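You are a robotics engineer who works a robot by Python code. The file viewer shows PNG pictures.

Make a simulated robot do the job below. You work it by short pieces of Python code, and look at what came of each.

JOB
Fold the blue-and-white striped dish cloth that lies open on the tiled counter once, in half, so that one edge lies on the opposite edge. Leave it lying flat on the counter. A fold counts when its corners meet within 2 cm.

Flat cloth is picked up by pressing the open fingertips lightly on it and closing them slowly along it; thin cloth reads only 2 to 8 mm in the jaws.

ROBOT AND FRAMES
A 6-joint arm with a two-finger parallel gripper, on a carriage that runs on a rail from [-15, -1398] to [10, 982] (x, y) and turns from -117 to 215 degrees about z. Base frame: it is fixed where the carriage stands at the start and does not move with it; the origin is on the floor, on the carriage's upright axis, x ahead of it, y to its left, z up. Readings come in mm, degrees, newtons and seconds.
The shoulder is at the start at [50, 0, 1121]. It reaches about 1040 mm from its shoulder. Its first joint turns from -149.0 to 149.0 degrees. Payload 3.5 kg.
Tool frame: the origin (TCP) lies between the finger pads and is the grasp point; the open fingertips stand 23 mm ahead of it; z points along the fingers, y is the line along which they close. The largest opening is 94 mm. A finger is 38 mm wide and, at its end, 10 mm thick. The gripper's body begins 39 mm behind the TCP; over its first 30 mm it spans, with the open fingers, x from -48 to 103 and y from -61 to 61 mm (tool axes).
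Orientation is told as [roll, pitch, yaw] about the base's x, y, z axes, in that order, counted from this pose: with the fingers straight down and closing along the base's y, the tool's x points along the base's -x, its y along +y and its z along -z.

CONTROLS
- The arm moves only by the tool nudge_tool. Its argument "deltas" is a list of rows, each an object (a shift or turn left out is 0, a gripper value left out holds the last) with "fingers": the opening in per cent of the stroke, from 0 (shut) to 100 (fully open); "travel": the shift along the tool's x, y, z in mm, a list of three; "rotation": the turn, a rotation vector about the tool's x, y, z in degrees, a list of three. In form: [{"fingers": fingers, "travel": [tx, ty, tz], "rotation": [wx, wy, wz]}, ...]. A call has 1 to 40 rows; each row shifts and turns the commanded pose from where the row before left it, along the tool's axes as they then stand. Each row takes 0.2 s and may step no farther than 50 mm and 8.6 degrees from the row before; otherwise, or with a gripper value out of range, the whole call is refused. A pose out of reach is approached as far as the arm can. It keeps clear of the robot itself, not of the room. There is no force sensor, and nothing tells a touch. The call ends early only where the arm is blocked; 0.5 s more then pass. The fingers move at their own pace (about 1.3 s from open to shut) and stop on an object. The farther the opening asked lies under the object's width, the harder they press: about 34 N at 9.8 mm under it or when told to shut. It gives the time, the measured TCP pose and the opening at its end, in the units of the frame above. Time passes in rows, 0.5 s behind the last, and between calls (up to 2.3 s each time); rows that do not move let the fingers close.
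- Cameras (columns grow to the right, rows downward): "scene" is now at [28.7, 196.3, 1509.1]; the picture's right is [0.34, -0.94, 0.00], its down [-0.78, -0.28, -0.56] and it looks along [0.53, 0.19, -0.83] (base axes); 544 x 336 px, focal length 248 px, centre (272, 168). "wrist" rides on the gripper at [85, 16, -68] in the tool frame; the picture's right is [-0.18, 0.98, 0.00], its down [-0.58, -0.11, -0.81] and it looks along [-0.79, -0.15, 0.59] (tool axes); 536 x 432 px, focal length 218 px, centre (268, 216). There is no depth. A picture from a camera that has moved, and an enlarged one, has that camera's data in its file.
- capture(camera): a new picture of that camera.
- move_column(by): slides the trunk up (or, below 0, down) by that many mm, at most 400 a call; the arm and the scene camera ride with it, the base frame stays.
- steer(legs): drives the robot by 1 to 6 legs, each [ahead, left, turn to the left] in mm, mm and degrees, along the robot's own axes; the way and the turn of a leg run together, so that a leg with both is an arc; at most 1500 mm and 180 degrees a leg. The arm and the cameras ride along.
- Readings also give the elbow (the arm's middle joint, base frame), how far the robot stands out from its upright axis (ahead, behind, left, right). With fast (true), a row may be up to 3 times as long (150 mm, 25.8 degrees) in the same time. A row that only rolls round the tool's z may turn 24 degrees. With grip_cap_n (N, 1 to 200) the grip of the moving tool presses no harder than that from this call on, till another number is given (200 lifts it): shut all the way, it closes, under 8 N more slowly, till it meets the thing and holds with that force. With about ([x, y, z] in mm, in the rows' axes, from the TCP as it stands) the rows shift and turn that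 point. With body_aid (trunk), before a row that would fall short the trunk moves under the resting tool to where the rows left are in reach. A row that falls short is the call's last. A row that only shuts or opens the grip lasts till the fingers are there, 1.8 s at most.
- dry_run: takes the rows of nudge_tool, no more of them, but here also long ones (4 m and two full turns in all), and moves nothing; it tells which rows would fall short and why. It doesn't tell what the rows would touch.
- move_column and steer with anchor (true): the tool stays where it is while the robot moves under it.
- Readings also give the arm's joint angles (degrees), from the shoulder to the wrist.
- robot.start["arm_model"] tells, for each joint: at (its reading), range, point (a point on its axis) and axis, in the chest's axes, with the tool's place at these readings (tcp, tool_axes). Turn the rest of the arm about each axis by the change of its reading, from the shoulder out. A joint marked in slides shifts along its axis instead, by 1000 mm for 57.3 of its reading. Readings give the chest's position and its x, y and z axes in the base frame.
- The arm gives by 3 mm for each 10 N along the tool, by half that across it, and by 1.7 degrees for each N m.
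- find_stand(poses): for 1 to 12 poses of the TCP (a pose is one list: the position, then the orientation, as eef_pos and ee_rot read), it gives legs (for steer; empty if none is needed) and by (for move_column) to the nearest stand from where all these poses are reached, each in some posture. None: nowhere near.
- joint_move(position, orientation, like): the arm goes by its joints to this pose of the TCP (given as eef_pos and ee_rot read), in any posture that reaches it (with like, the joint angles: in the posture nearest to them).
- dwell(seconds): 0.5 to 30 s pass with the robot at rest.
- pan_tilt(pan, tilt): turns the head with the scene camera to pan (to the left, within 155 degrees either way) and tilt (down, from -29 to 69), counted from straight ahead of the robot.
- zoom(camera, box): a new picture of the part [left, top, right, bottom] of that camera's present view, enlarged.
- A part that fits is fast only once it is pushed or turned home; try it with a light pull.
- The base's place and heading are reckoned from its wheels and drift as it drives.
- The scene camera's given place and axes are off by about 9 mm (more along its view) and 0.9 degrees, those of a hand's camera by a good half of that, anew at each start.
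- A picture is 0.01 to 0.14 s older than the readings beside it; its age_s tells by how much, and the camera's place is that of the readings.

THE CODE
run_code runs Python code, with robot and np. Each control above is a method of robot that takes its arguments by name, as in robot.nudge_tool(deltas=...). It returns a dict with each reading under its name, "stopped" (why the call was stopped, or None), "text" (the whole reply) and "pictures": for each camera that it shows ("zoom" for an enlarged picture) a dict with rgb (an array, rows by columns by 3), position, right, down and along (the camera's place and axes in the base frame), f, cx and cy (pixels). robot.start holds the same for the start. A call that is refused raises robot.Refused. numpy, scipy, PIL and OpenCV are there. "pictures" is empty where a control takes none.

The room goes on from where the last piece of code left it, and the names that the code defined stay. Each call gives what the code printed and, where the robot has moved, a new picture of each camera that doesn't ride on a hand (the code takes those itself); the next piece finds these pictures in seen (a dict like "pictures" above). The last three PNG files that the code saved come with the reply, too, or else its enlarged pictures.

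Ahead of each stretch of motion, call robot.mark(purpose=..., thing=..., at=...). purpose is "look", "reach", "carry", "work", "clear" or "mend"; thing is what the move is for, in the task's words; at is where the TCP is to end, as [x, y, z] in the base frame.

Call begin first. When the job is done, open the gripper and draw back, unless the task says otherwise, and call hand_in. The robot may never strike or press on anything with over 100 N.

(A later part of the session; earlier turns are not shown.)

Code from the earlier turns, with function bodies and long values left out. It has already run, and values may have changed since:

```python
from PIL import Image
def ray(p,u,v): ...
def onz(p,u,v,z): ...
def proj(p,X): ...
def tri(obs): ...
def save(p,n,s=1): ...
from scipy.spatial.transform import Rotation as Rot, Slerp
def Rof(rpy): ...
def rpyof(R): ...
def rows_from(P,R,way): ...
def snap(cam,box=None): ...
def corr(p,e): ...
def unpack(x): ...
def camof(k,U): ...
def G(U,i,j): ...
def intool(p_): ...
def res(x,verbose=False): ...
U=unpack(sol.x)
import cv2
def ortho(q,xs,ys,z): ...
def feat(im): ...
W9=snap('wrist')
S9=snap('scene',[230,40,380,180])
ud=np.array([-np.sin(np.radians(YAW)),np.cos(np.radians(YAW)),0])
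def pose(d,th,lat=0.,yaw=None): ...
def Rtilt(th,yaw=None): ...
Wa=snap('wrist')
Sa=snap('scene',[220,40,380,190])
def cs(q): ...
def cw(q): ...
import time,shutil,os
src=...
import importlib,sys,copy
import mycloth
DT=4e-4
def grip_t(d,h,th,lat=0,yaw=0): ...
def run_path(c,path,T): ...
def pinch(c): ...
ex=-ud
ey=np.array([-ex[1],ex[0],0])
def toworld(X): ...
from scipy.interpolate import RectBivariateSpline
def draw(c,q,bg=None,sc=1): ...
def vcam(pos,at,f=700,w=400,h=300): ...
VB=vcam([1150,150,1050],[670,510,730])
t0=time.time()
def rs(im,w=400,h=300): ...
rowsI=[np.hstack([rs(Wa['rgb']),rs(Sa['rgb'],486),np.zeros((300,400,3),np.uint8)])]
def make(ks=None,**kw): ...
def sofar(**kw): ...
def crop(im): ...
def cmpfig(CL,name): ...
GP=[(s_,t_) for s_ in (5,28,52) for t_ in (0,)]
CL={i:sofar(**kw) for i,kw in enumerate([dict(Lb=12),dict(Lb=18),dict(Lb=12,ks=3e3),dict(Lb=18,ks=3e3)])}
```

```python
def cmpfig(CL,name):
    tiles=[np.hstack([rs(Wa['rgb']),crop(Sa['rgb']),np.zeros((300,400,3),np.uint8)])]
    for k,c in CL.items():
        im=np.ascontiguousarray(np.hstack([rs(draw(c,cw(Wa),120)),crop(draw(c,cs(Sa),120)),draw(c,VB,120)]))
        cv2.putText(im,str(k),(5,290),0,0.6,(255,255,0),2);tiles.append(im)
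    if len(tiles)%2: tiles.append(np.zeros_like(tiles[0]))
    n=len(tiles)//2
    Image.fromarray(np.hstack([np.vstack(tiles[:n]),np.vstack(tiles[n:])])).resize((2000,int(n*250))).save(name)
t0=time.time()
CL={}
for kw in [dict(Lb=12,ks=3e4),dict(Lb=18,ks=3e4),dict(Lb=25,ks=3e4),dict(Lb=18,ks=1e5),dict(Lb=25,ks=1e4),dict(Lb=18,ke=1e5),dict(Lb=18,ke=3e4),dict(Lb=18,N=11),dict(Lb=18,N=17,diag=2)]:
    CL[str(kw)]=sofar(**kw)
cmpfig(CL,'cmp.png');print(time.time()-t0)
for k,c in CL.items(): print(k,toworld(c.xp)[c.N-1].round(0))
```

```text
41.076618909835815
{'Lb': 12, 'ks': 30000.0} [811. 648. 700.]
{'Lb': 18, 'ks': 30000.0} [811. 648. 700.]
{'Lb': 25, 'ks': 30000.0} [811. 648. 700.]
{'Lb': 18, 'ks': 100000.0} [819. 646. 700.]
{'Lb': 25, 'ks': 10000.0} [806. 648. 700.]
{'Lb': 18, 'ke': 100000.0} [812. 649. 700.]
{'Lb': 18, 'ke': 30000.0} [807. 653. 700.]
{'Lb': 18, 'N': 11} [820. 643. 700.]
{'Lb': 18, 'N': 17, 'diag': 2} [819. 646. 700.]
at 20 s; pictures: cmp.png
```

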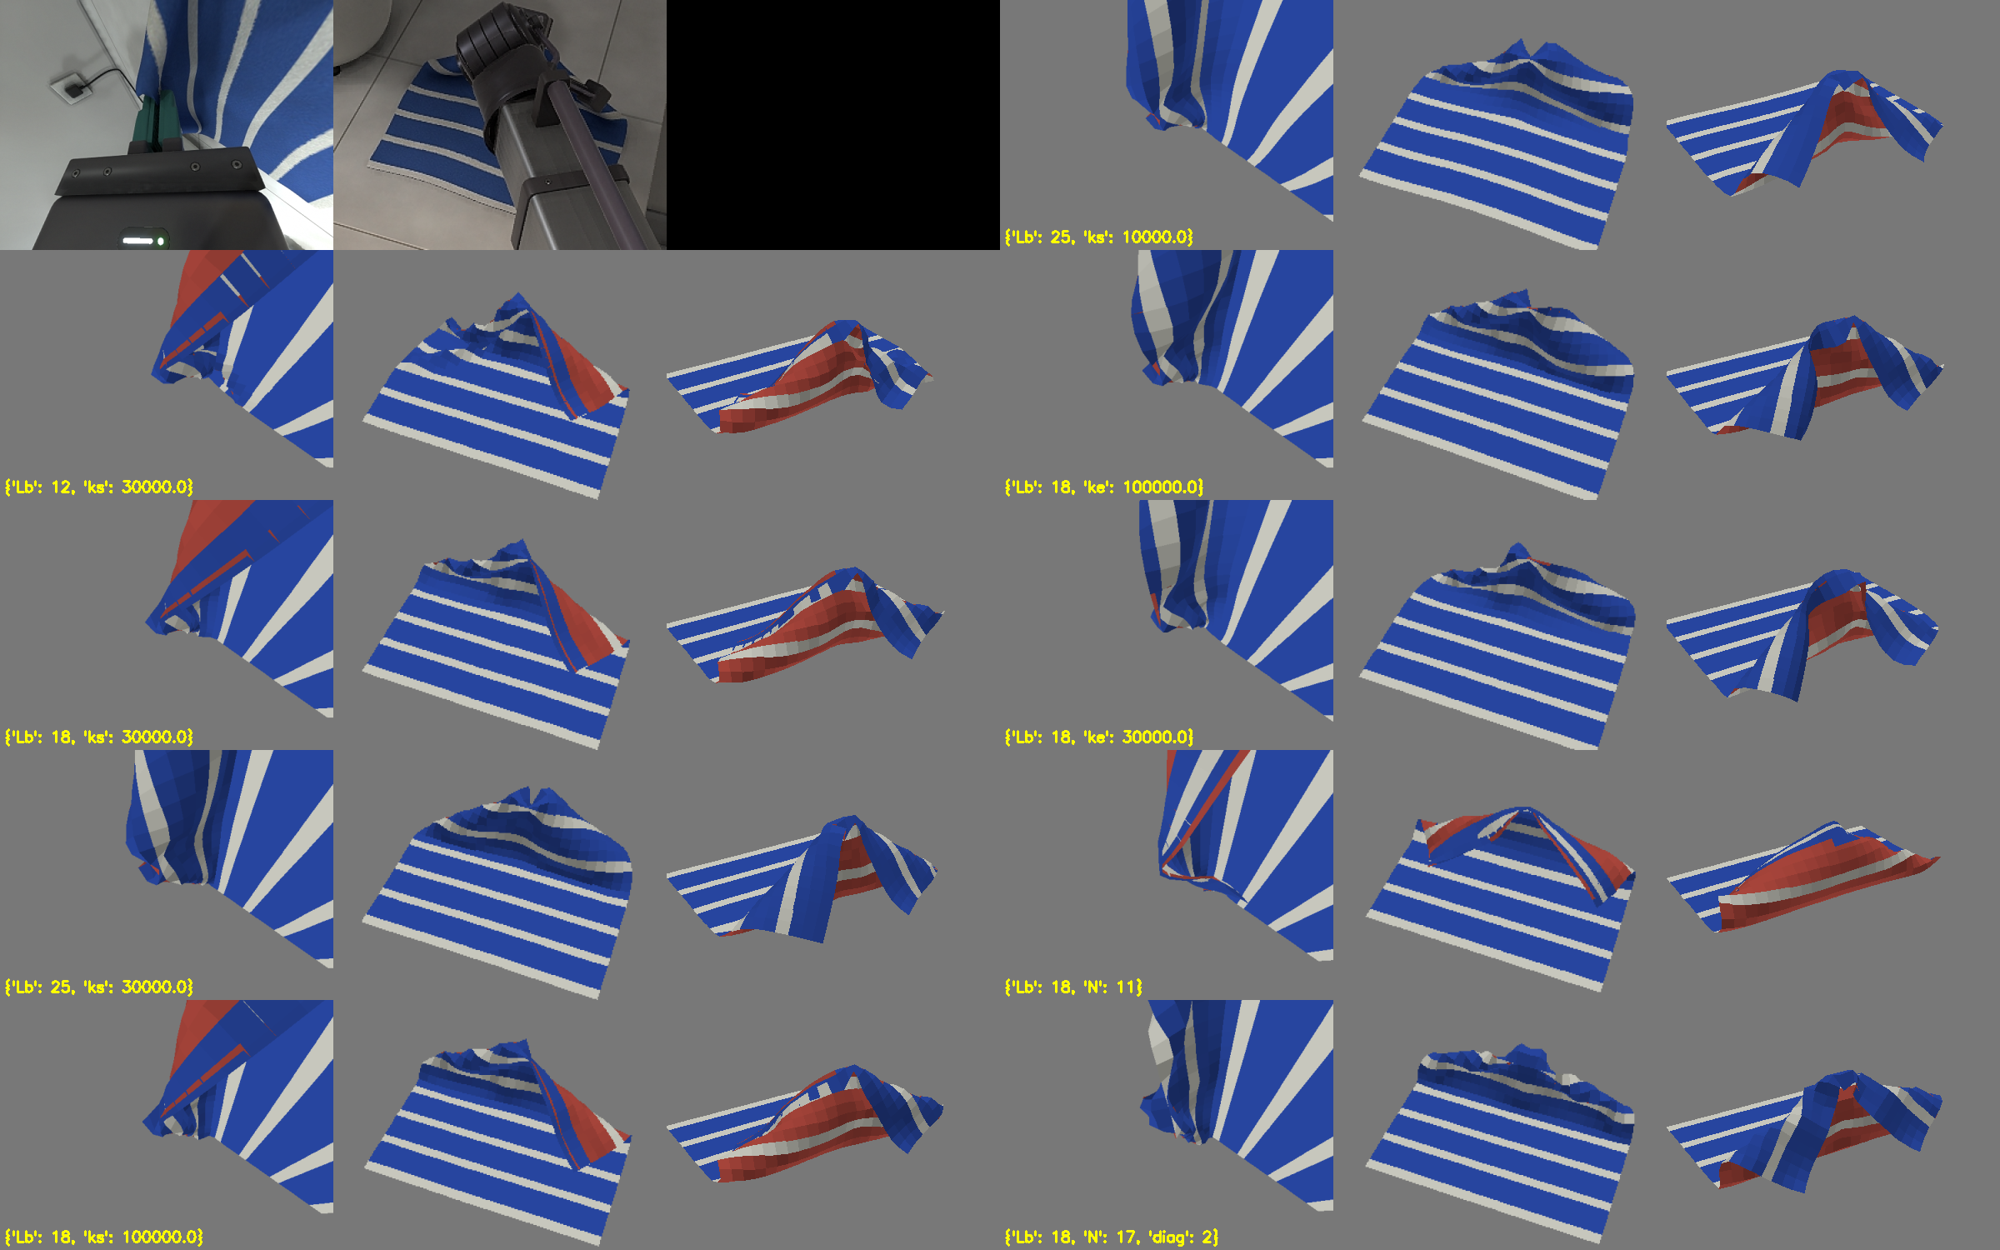

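```python
t0=time.time()
def grip_t(d,h,th,lat=0,yaw=0):
    t=np.radians(th);zt=np.array([np.sin(t),0,-np.cos(t)]);yt=np.array([-np.cos(t),0,-np.sin(t)])
    out=[]
    for s_,t_ in GP:
        up,yy=GT[s_]
        out.append(-up*zt+yy*yt+np.array([0,t_,0]))
    return np.array(out)@Rot.from_euler('z',yaw,degrees=True).as_matrix().T+np.array([-29-d,lat,h])
GT={0.01:(-2,-3),25.17:(23,0),50.33:(-2,2)};GP=[(s_,0) for s_ in GT]
CL2={}
for kw in [dict(Lb=25),dict(Lb=32),dict(Lb=40),dict(Lb=25,ke=2e5),dict(Lb=32,ke=2e5),dict(Lb=40,ke=2e5),dict(Lb=25,ke=3e5,diag=2),dict(Lb=32,ke=3e5,diag=2),dict(Lb=32,ke=3e5,diag=1)]:
    CL2[str(kw)]=sofar(**kw)
cmpfig(CL2,'cmp.png');print(time.time()-t0)
for k,c in CL2.items(): print(k,toworld(c.xp)[c.N-1].round(0))
```

```text
34.186025857925415
{'Lb': 25} [819. 646. 700.]
{'Lb': 32} [818. 646. 700.]
{'Lb': 40} [817. 646. 700.]
{'Lb': 25, 'ke': 200000.0} [814. 648. 700.]
{'Lb': 32, 'ke': 200000.0} [814. 648. 700.]
{'Lb': 40, 'ke': 200000.0} [813. 648. 700.]
{'Lb': 25, 'ke': 300000.0, 'diag': 2} [818. 648. 700.]
{'Lb': 32, 'ke': 300000.0, 'diag': 2} [819. 648. 700.]
{'Lb': 32, 'ke': 300000.0, 'diag': 1} [817. 649. 700.]
at 20 s; pictures: cmp.png
```

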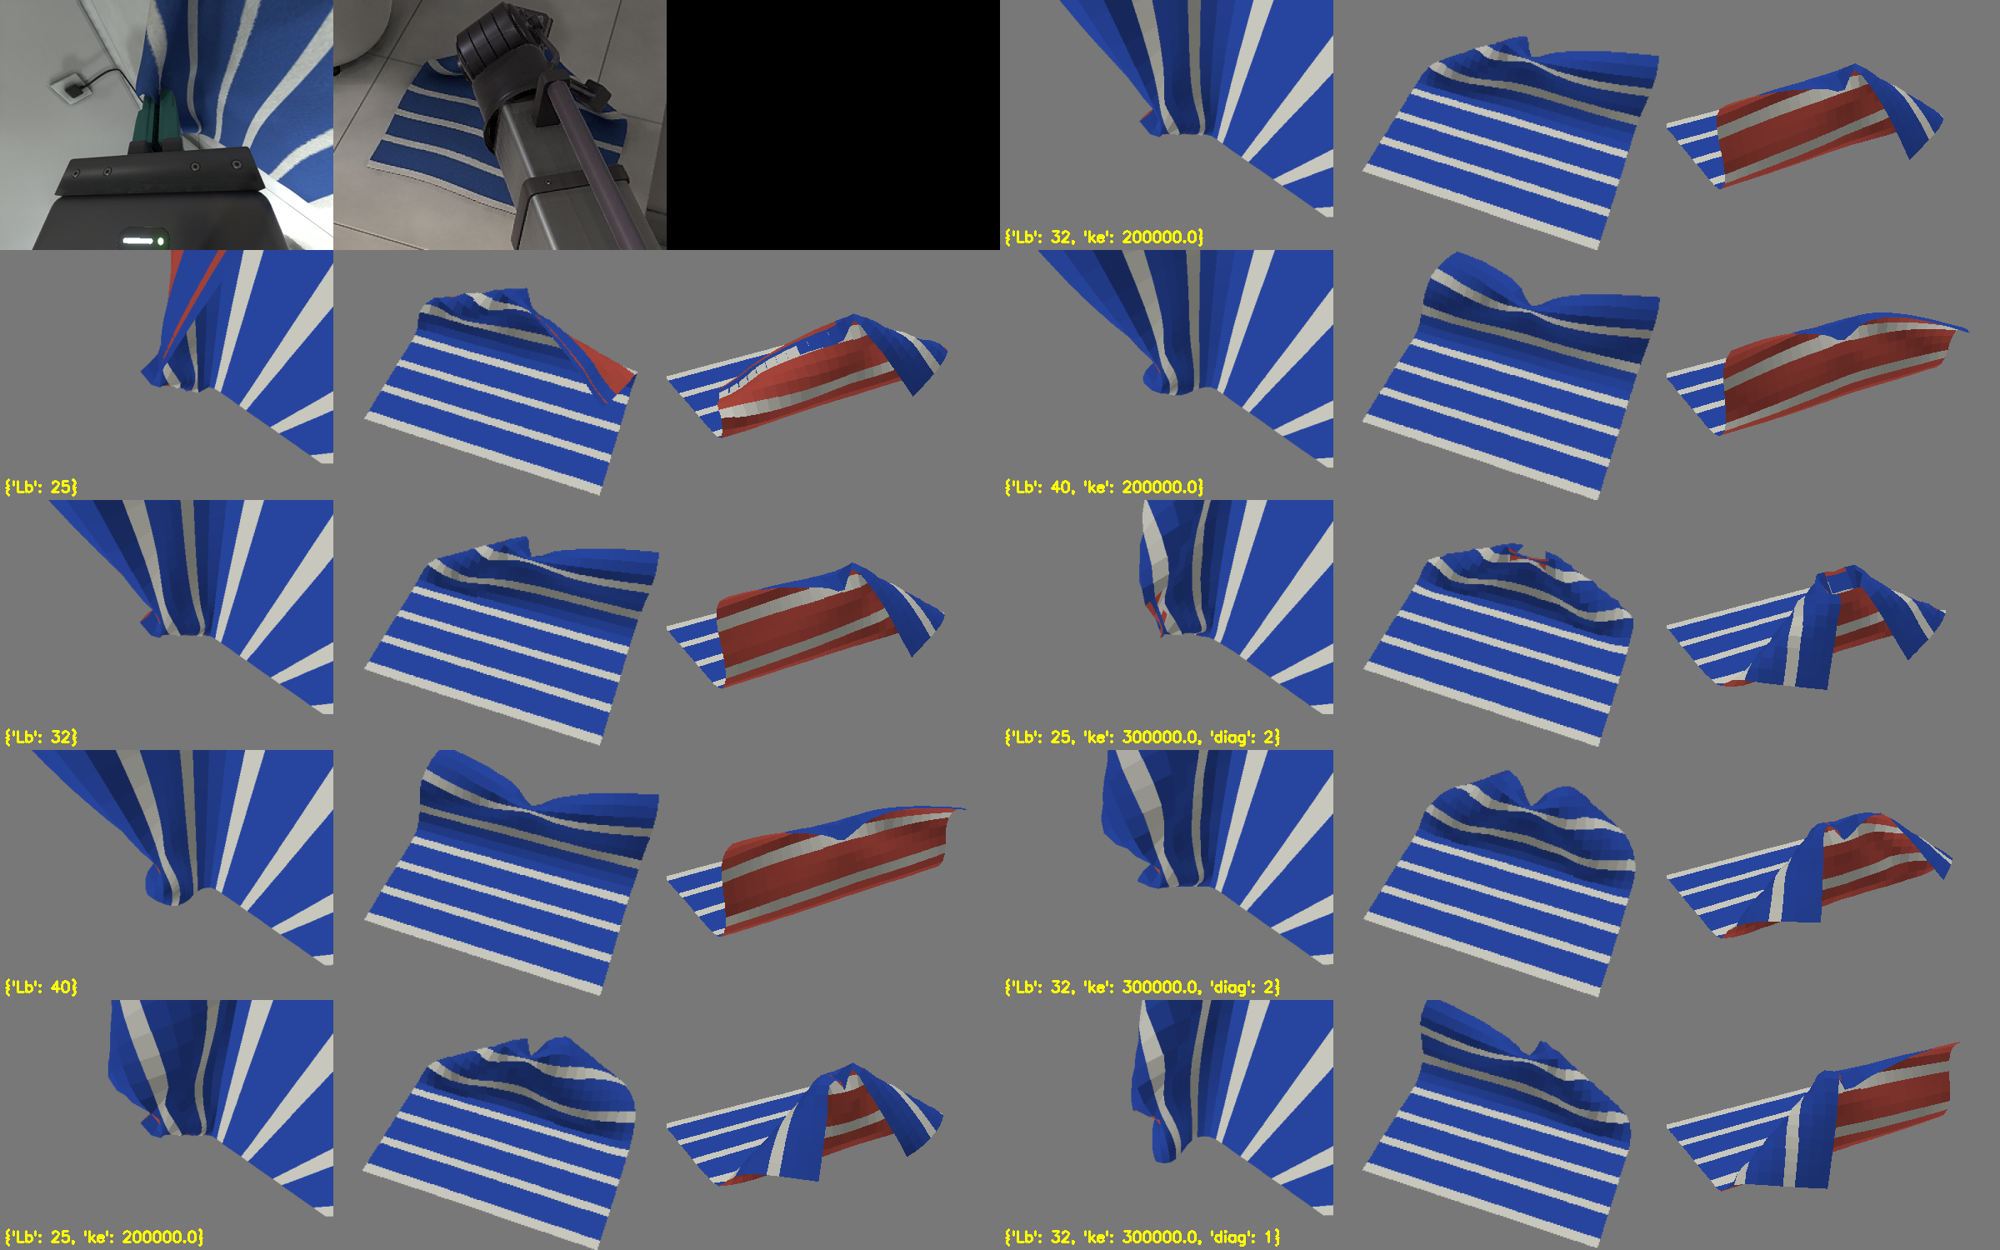

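```python
t0=time.time()
ENS=[CL2[str(dict(Lb=25,ke=3e5,diag=2))],CL2[str(dict(Lb=25,ke=2e5))],sofar(Lb=20,ke=3e5,diag=2),sofar(Lb=20,ke=1.5e5)]
def hh(t): return 10+195*(1-np.cos(np.radians(t)))
def report(c):
    N=c.N;x=c.x;e=[x[0]-x[N*(N-1)],x[N-1]-x[N*N-1]]
    return 'R %s L %s near %.0f top %.0f'%(e[0][:2].round(0),e[1][:2].round(0),x[N*(N-1)+N//2,0],x[:,2].max())
def release(c,T=1.2):
    for k in range(int(T/DT)): c.step(DT)
PATHS={'tri':([(100,100,58),(135,80,50),(170,50,38),(200,20,18)],1.5),
'low':([(110,60,42),(140,45,35),(170,35,30),(200,25,24)],1.5),
'high':([(125,125,66),(165,125,66),(190,80,50),(200,25,24)],1.8),
'tilt90':([(100,95,90),(150,85,90),(200,60,90),(200,25,40)],2.2),
'fast':([(100,100,58),(135,85,52),(170,60,42),(205,40,32)],0.3)}
def trial(PATHS,ENS,name):
    rowsI=[]
    for n,(pa,T) in PATHS.items():
        ims=[]
        for c0 in ENS:
            c=copy.deepcopy(c0);run_path(c,[tuple(c.p)]+pa,T);run_path(c,[c.p,c.p],0.3);a=draw(c,VF,120);release(c);b=draw(c,VF,120)
            print(n,report(c));ims+=[a,b]
        im=np.ascontiguousarray(np.hstack(ims));cv2.putText(im,n,(5,20),0,0.6,(255,255,0),2);rowsI.append(im)
    Image.fromarray(np.vstack(rowsI)).save(name)
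VF=vcam([450,130,1150],[600,510,720],f=420,w=250,h=220)
trial(PATHS,ENS,'cmp.png');print(time.time()-t0)
```

```text
tri R [50. -0.] L [50.  0.] near -288 top 6
tri R [50.  0.] L [ 153. -102.] near -291 top 30
tri R [101.  -0.] L [101.   0.] near -288 top 6
tri R [50. -0.] L [ 146. -122.] near -293 top 20
low R [50.  0.] L [50. -0.] near -296 top 6
low R [50. -0.] L [50.  0.] near -292 top 6
low R [100.   0.] L [100.  -0.] near -294 top 6
low R [49.  1.] L [164. -56.] near -294 top 28
high R [150. 152.] L [ 150. -151.] near -289 top 12
high R [50. -1.] L [ 150. -151.] near -291 top 9
high R [101.   0.] L [101.  -0.] near -288 top 6
high R [50. -1.] L [ 149. -153.] near -293 top 9
tilt90 R [50. -0.] L [50.  0.] near -288 top 6
tilt90 R [1. 0.] L [ 126. -125.] near -291 top 6
tilt90 R [101. 101.] L [ 101. -101.] near -288 top 9
tilt90 R [50. -0.] L [ 125. -126.] near -293 top 9
fast R [101.  -0.] L [101.   0.] near -295 top 6
fast R [51. -1.] L [ 124. -127.] near -294 top 9
fast R [101.  -0.] L [101.   0.] near -293 top 6
fast R [100.   5.] L [ 155. -149.] near -295 top 27
143.16730046272278
at 20 s; pictures: cmp.png
```

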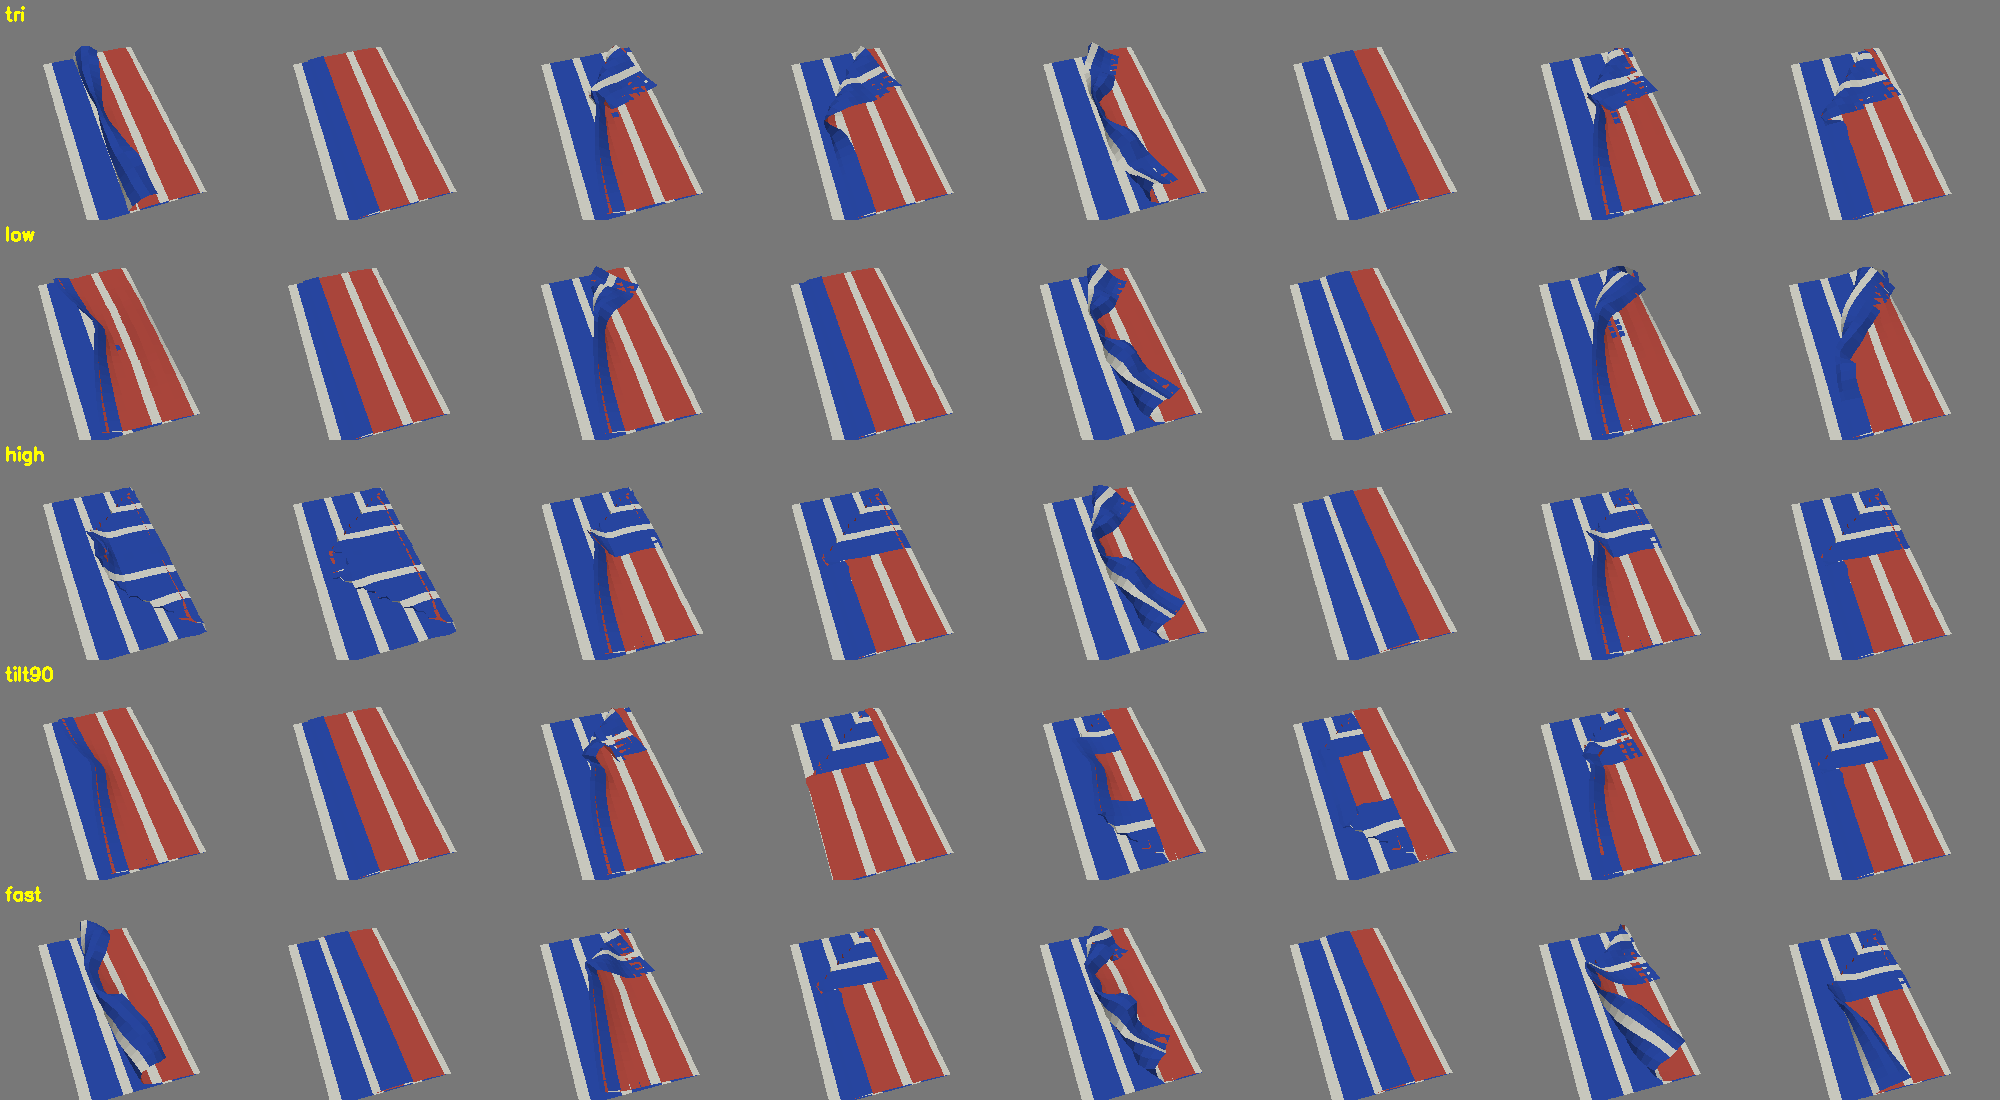

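```python
t0=time.time()
PATHS={'low2':([(95,55,40),(115,32,27),(160,27,24),(205,27,24)],1.8),
'low51':([(80,55,51),(80,30,51),(140,30,51),(205,30,51)],2.0),
'low65':([(100,123,65),(100,42,65),(150,42,65),(205,42,65)],2.2),
'fwd51':([(130,82,51),(130,30,51),(170,30,51),(205,30,51)],2.0)}
trial(PATHS,ENS,'cmp.png');print(time.time()-t0)
qq=corr(intool(Wa),U['w'])
def onx(q,u,v,x):
    o,d=ray(q,u,v);return o+d*(x-o[0])/d[0]
def ontz(q,u,v,z): return onz(q,u,v,z)
print('body plate corners',[ontz(qq,u/2,v/2,-39).round(0) for u,v in [(228,549),(797,506)]])
```

```text
low2 R [50.  0.] L [50. -0.] near -297 top 6
low2 R [49.  1.] L [159. -68.] near -293 top 33
low2 R [151.   0.] L [151.  -0.] near -337 top 6
low2 R [49.  1.] L [ 138. -101.] near -295 top 34
low51 R [151. 151.] L [ 151. -151.] near -300 top 12
low51 R [49.  2.] L [157. -72.] near -297 top 35
low51 R [101.   0.] L [101.  -0.] near -301 top 6
low51 R [49.  2.] L [ 131. -124.] near -298 top 30
low65 R [151. 151.] L [ 151. -151.] near -290 top 12
low65 R [51.  0.] L [ 152. -150.] near -292 top 9
low65 R [101. 101.] L [ 101. -101.] near -291 top 9
low65 R [50. -1.] L [ 149. -153.] near -294 top 20
fwd51 R [50.  0.] L [50. -0.] near -290 top 6
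fwd51 R [0. 0.] L [ 127. -125.] near -294 top 6
fwd51 R [101. 100.] L [ 101. -100.] near -298 top 9
fwd51 R [50. -0.] L [ 158. -125.] near -296 top 32
138.1018841266632
body plate corners [array([ 28., -44., -39.]), array([ 27.,  45., -39.])]
at 20 s; pictures: cmp.png
```

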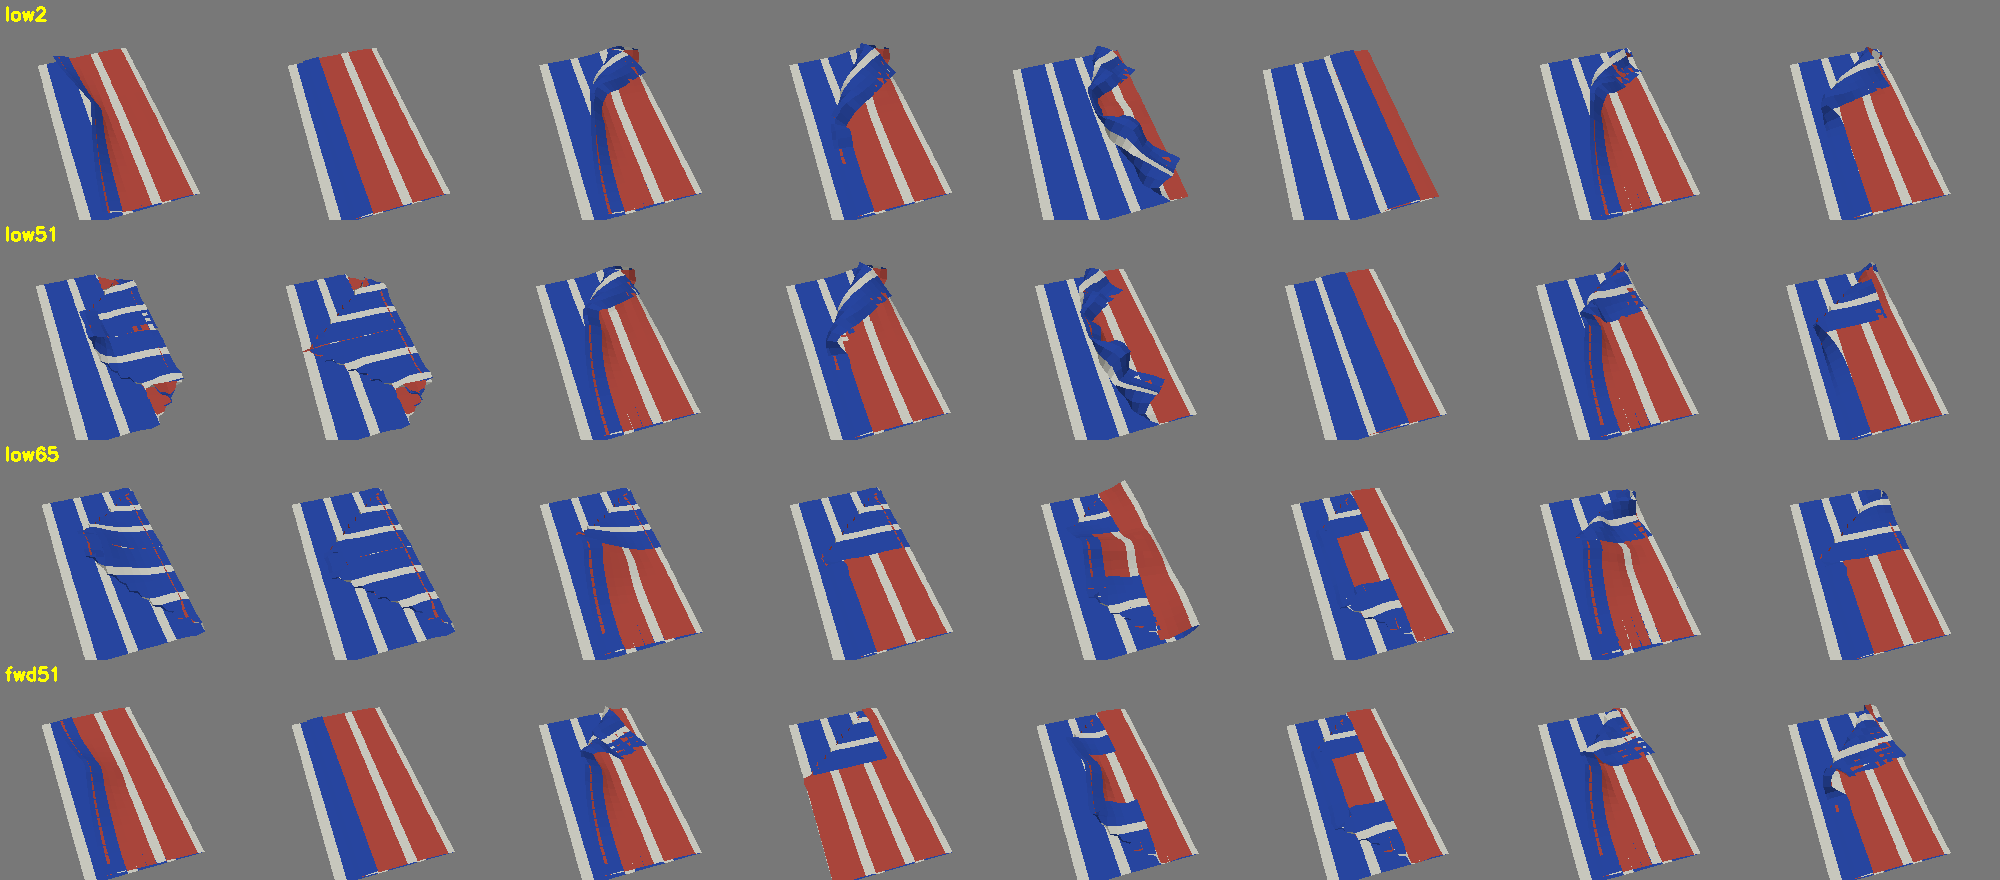

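```python
cur=(80.3,51)
def go(wp,cur,at_note='work',thing='fold the striped dish cloth',fing=None):
    way=[pose(*w_)+(fing,) for w_ in wp]
    P0,Ra=pose(*cur);rows=rows_from(P0,Ra,way)
    d=robot.dry_run(deltas=rows)['text']
    if not d.startswith('every'): print(d);return None
    robot.mark(purpose=at_note, thing=thing, at=[float(v) for v in way[-1][0].round(0)])
    r_=robot.nudge_tool(deltas=rows);print(r_['text'],r_['stopped'],way[-1][0].round(1));return r_
wp=[(90,48.5),(102,45),(114,42),(126,39),(138,36.5),(148,35)]
r_=go(wp,cur)
if r_: last=r_;cur=wp[-1]
Wb=snap('wrist'); save(Wb,'w.png',2)
Sb=snap('scene',[220,50,380,190]); save(Sb,'s.png',2)
```

```text
t: 22.1
eef_pos: [606.6, 515.9, 764.2]
ee_rot: [-35.1, 0.2, 86.0]
grip_width: 2.4
joint angles: [-32.4, 0.0, 4.4, 3.5, -22.7, -62.4, -48.2]
elbow: [425.0, 468.3, 907.2]
joints allow a turn about the tool's z of: [220.0, -120.0]
trunk travel left (down, up): [-431.0, 539.0]
robot x, y, heading: [4.1, 240.9, -0.3]
stands out: [627.0, 219.0, 956.0, 1846.0]
chest position: [2.4, 237.5, 905.7]
chest axes: [[1.0, -0.004, 0.0], [0.004, 1.0, 0.0], [0.0, 0.0, 1.0]]
head pan, tilt: [19.7, 56.0] None [606.5 515.3 765. ]
at 22 s; pictures: scene, w.png, s.png
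```

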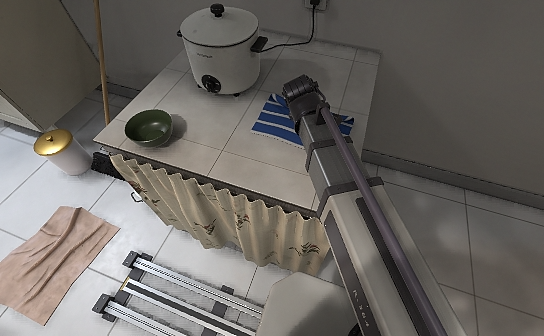

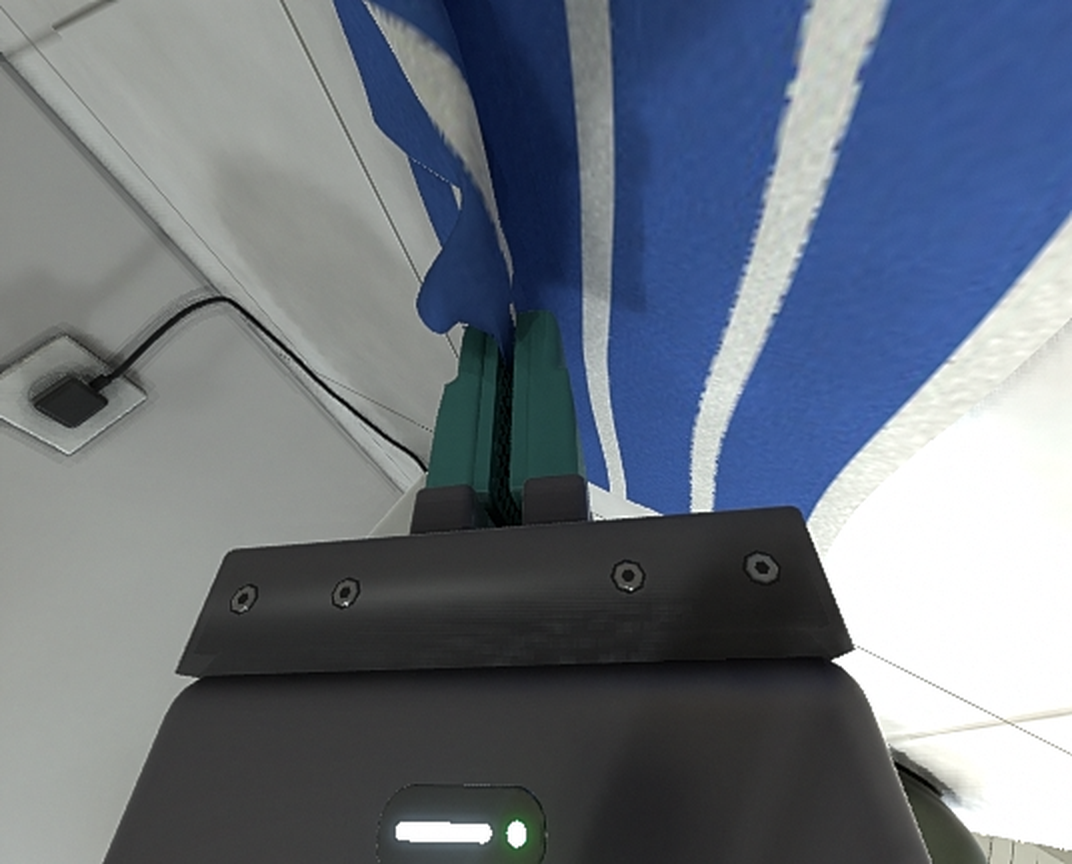

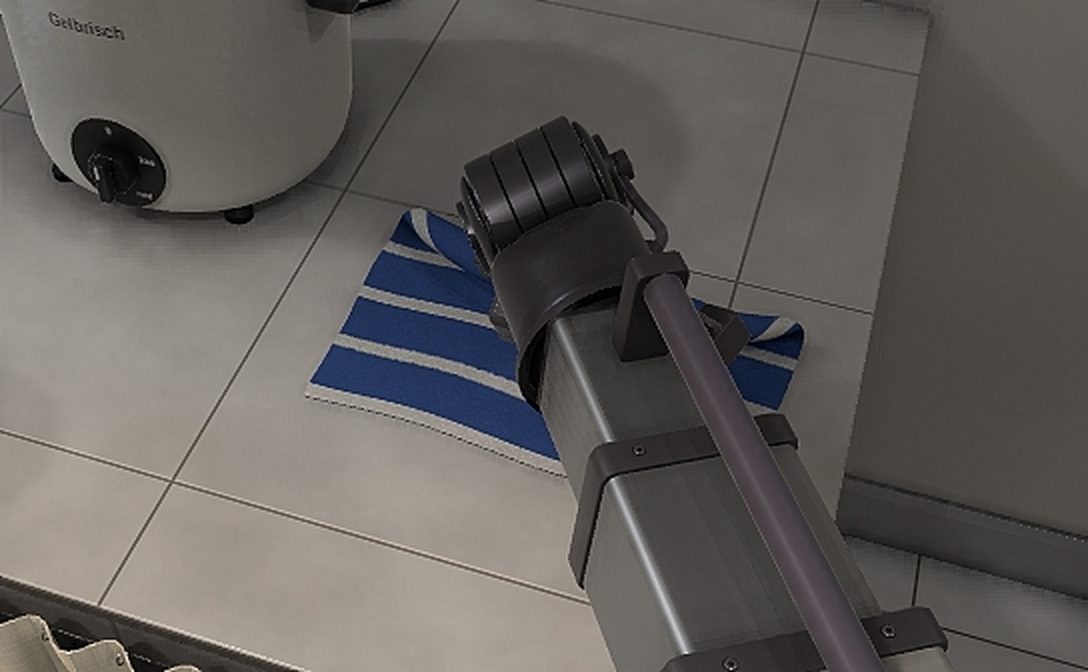

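```python
a=snap('scene',[262,82,312,122]); b=snap('scene',[320,100,365,135])
Image.fromarray(np.hstack([a['rgb'],b['rgb']])).resize((2176,672),Image.LANCZOS).save('a.png')
print('NL',onz(cs(Sb),304/2,396/2,700))
ENSb=[]
for c0 in ENS:
    c=copy.deepcopy(c0);run_path(c,[tuple(c.p)]+[(d_,hh(t_),t_) for d_,t_ in wp],1.2);run_path(c,[c.p,c.p],0.5);ENSb.append(c)
def cmp2(CL,Wq,Sq,name,cr=(60,280,130,430)):
    cp=lambda im: rs(im[cr[0]:cr[1],cr[2]:cr[3]],400,300)
    tiles=[np.hstack([rs(Wq['rgb']),cp(Sq['rgb']),np.zeros((300,400,3),np.uint8)])]
    for k,c in CL.items():
        im=np.ascontiguousarray(np.hstack([rs(draw(c,cw(Wq),120)),cp(draw(c,cs(Sq),120)),draw(c,VB,120)]))
        cv2.putText(im,str(k),(5,290),0,0.6,(255,255,0),2);tiles.append(im)
    if len(tiles)%2: tiles.append(np.zeros_like(tiles[0]))
    n=len(tiles)//2
    Image.fromarray(np.hstack([np.vstack(tiles[:n]),np.vstack(tiles[n:])])).resize((2000,int(n*250))).save(name)
cmp2(dict(enumerate(ENSb)),Wb,Sb,'cmp.png')
```

```text
NL [522.53977341 669.48512122 700.        ]
at 22 s; pictures: cmp.png
```

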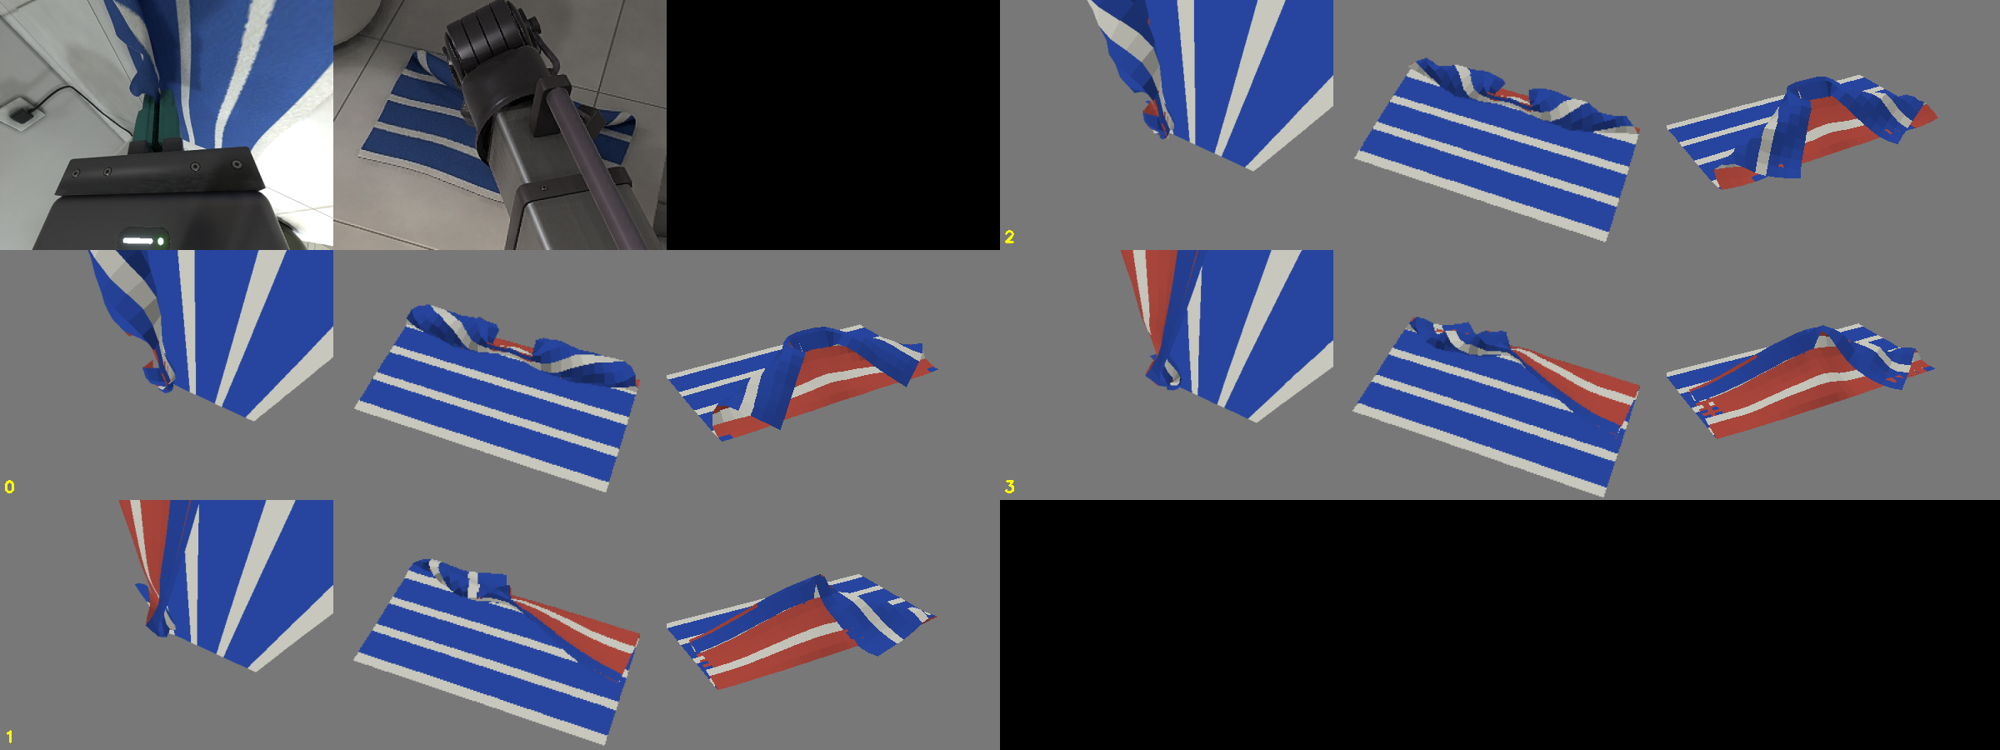

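View /workdir/runs/start0/a.png

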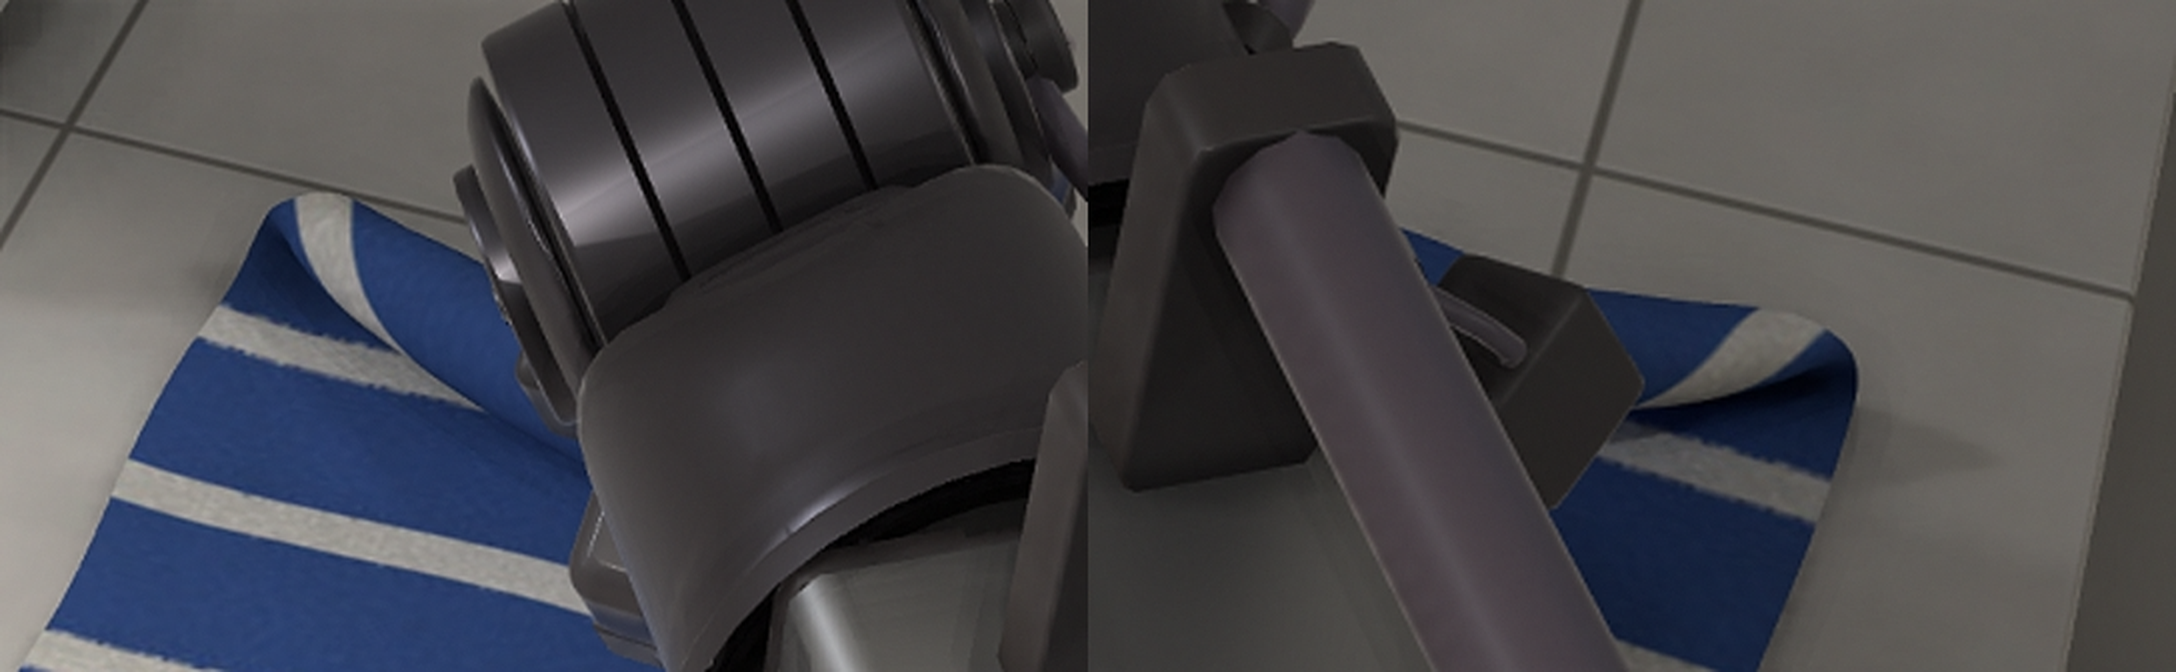

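```python
src2=src+'''
def cr(a,b): return np.array([a[1]*b[2]-a[2]*b[1],a[2]*b[0]-a[0]*b[2],a[0]*b[1]-a[1]*b[0]])
class Cloth2(Cloth):
    def __init__(s,N=13,Lb=18.,**kw):
        Cloth.__init__(s,N=N,Lb=Lb,**kw)
        E={}
        for t in s.T:
            for k in range(3): E.setdefault(tuple(sorted((t[k],t[(k+1)%3]))),[]).append(t[(k+2)%3])
        s.Hh=H=np.array([(o[0],o[1],a,b) for (a,b),o in E.items() if len(o)==2]).T
        m=H.shape[1];s.S=sp.csr_matrix((np.ones(4*m),(H.ravel(),np.arange(4*m))),shape=(s.n,4*m))
        l2=((s.uv[H[2]]-s.uv[H[3]])**2).sum(1);s.kb=Lb**3*9810/s.h**2*l2/s.h**2
        s.Q=s.Q*0;s.Q.eliminate_zeros();s.tp=np.zeros(m);s.fb=np.zeros((s.n,3))
    def bend(s,dt):
        X=s.x.T;x1,x2,x3,x4=(X[:,i] for i in s.Hh)
        a3,a4,b3,b4=x1-x3,x1-x4,x2-x3,x2-x4;E=x4-x3;l=np.sqrt((E*E).sum(0));e=E/l
        N1=cr(a3,a4);N2=cr(b4,b3);q1=(N1*N1).sum(0);q2=(N2*N2).sum(0)
        th=np.arctan2((cr(N1,N2)*e).sum(0),(N1*N2).sum(0))
        th=s.tp+(th-s.tp+np.pi)%(2*np.pi)-np.pi;w=(th-s.tp)/dt;s.tp=th
        M=s.kb*(th+0.003*w);N1=N1*(M/q1);N2=N2*(M/q2)
        F=np.concatenate([l*N1,l*N2,(a4*e).sum(0)*N1+(b4*e).sum(0)*N2,-(a3*e).sum(0)*N1-(b3*e).sum(0)*N2],1)
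        return s.S@F.T
    def step(s,dt,W=None,tg=None,kp=4e5,ext=None):
        if s.k%2==0: s.fb=s.bend(2*dt)
        Cloth.step(s,dt,W,tg,kp,(lambda z:z.fb) if ext is None else (lambda z:z.fb+ext(z)))
'''
open('mycloth.py','w').write(src2);importlib.reload(mycloth)
def make(ks=None,**kw):
    c=mycloth.Cloth2(**kw)
    if ks is not None: c.ke=np.where(c.l0>1.2*c.h,ks,c.ke)
    return c
wpb=list(wp)
def setgrip(N):
    global GT,GP
    h=302/(N-1)
    if N==13: GT={0.01:(-2,-3),25.17:(23,0),50.33:(-2,2)}
    elif N==17: GT={0.01:(-2,-4),18.87:(16,-3),37.75:(16,3),56.6:(-2,5)}
    elif N==15: GT={0.01:(-2,-3),21.57:(19,-2),43.14:(4,3)}
    GP=[(s_,0) for s_ in GT]
def upto(**kw):
    setgrip(kw.get('N',13));c=sofar(**kw);c.xa=c.x.copy()
    run_path(c,[tuple(c.p)]+[(d_,hh(t_),t_) for d_,t_ in wpb],1.2);run_path(c,[c.p,c.p],0.5);return c
def cmp3(CL,name):
    cp=lambda im: rs(im[60:280,130:430],400,300)
    tiles=[np.hstack([rs(Wa['rgb']),cp(Sa['rgb']),rs(Wb['rgb']),cp(Sb['rgb']),np.zeros((300,400,3),np.uint8)])]
    for k,c in CL.items():
        c2=copy.copy(c);c2.x=c.xa
        im=np.ascontiguousarray(np.hstack([rs(draw(c2,cw(Wa),120)),cp(draw(c2,cs(Sa),120)),rs(draw(c,cw(Wb),120)),cp(draw(c,cs(Sb),120)),draw(c,VB,120)]))
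        cv2.putText(im,str(k),(5,290),0,0.6,(255,255,0),2);tiles.append(im)
    Image.fromarray(np.vstack(tiles)).save(name)
t0=time.time();CL3={}
for kw in [dict(Lb=14,ke=2e5,diag=2),dict(Lb=18,ke=2e5,diag=2),dict(Lb=23,ke=2e5,diag=2),dict(Lb=18,ke=3e5,diag=2,N=17),dict(Lb=23,ke=3e5,diag=2,N=17)]:
    CL3[str(kw)]=upto(**kw)
cmp3(CL3,'cmp.png');print(time.time()-t0)
```

```text
Traceback (most recent call last):
  File "code32", line 26, in <module>
    open('mycloth.py','w').write(src2);importlib.reload(mycloth)
                                       ~~~~~~~~~~~~~~~~^^^^^^^^^
ImportError: module mycloth not in sys.modules
at 22 s; pictures: none, as the robot has not moved
```

```python
MC={};exec(src2,MC)
def make(ks=None,**kw):
    c=MC['Cloth2'](**kw)
    if ks is not None: c.ke=np.where(c.l0>1.2*c.h,ks,c.ke)
    return c
wpb=list(wp)
def setgrip(N):
    global GT,GP
    if N==13: GT={0.01:(-2,-3),25.17:(23,0),50.33:(-2,2)}
    elif N==17: GT={0.01:(-2,-4),18.87:(16,-3),37.75:(16,3),56.6:(-2,5)}
    elif N==15: GT={0.01:(-2,-3),21.57:(19,-2),43.14:(4,3)}
    GP=[(s_,0) for s_ in GT]
def upto(**kw):
    setgrip(kw.get('N',13));c=sofar(**kw);c.xa=c.x.copy()
    run_path(c,[tuple(c.p)]+[(d_,hh(t_),t_) for d_,t_ in wpb],1.2);run_path(c,[c.p,c.p],0.5);return c
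def cmp3(CL,name):
    cp=lambda im: rs(im[60:280,130:430],400,300)
    tiles=[np.hstack([rs(Wa['rgb']),cp(Sa['rgb']),rs(Wb['rgb']),cp(Sb['rgb']),np.zeros((300,400,3),np.uint8)])]
    for k,c in CL.items():
        c2=copy.copy(c);c2.x=c.xa
        im=np.ascontiguousarray(np.hstack([rs(draw(c2,cw(Wa),120)),cp(draw(c2,cs(Sa),120)),rs(draw(c,cw(Wb),120)),cp(draw(c,cs(Sb),120)),draw(c,VB,120)]))
        cv2.putText(im,str(k),(5,290),0,0.6,(255,255,0),2);tiles.append(im)
    Image.fromarray(np.vstack(tiles)).save(name)
t0=time.time();CL3={}
for kw in [dict(Lb=14,ke=2e5,diag=2),dict(Lb=18,ke=2e5,diag=2),dict(Lb=23,ke=2e5,diag=2),dict(Lb=18,ke=3e5,diag=2,N=17),dict(Lb=23,ke=3e5,diag=2,N=17)]:
    CL3[str(kw)]=upto(**kw)
cmp3(CL3,'cmp.png');print(time.time()-t0)
```

```text
61.12575912475586
at 22 s; pictures: cmp.png
```

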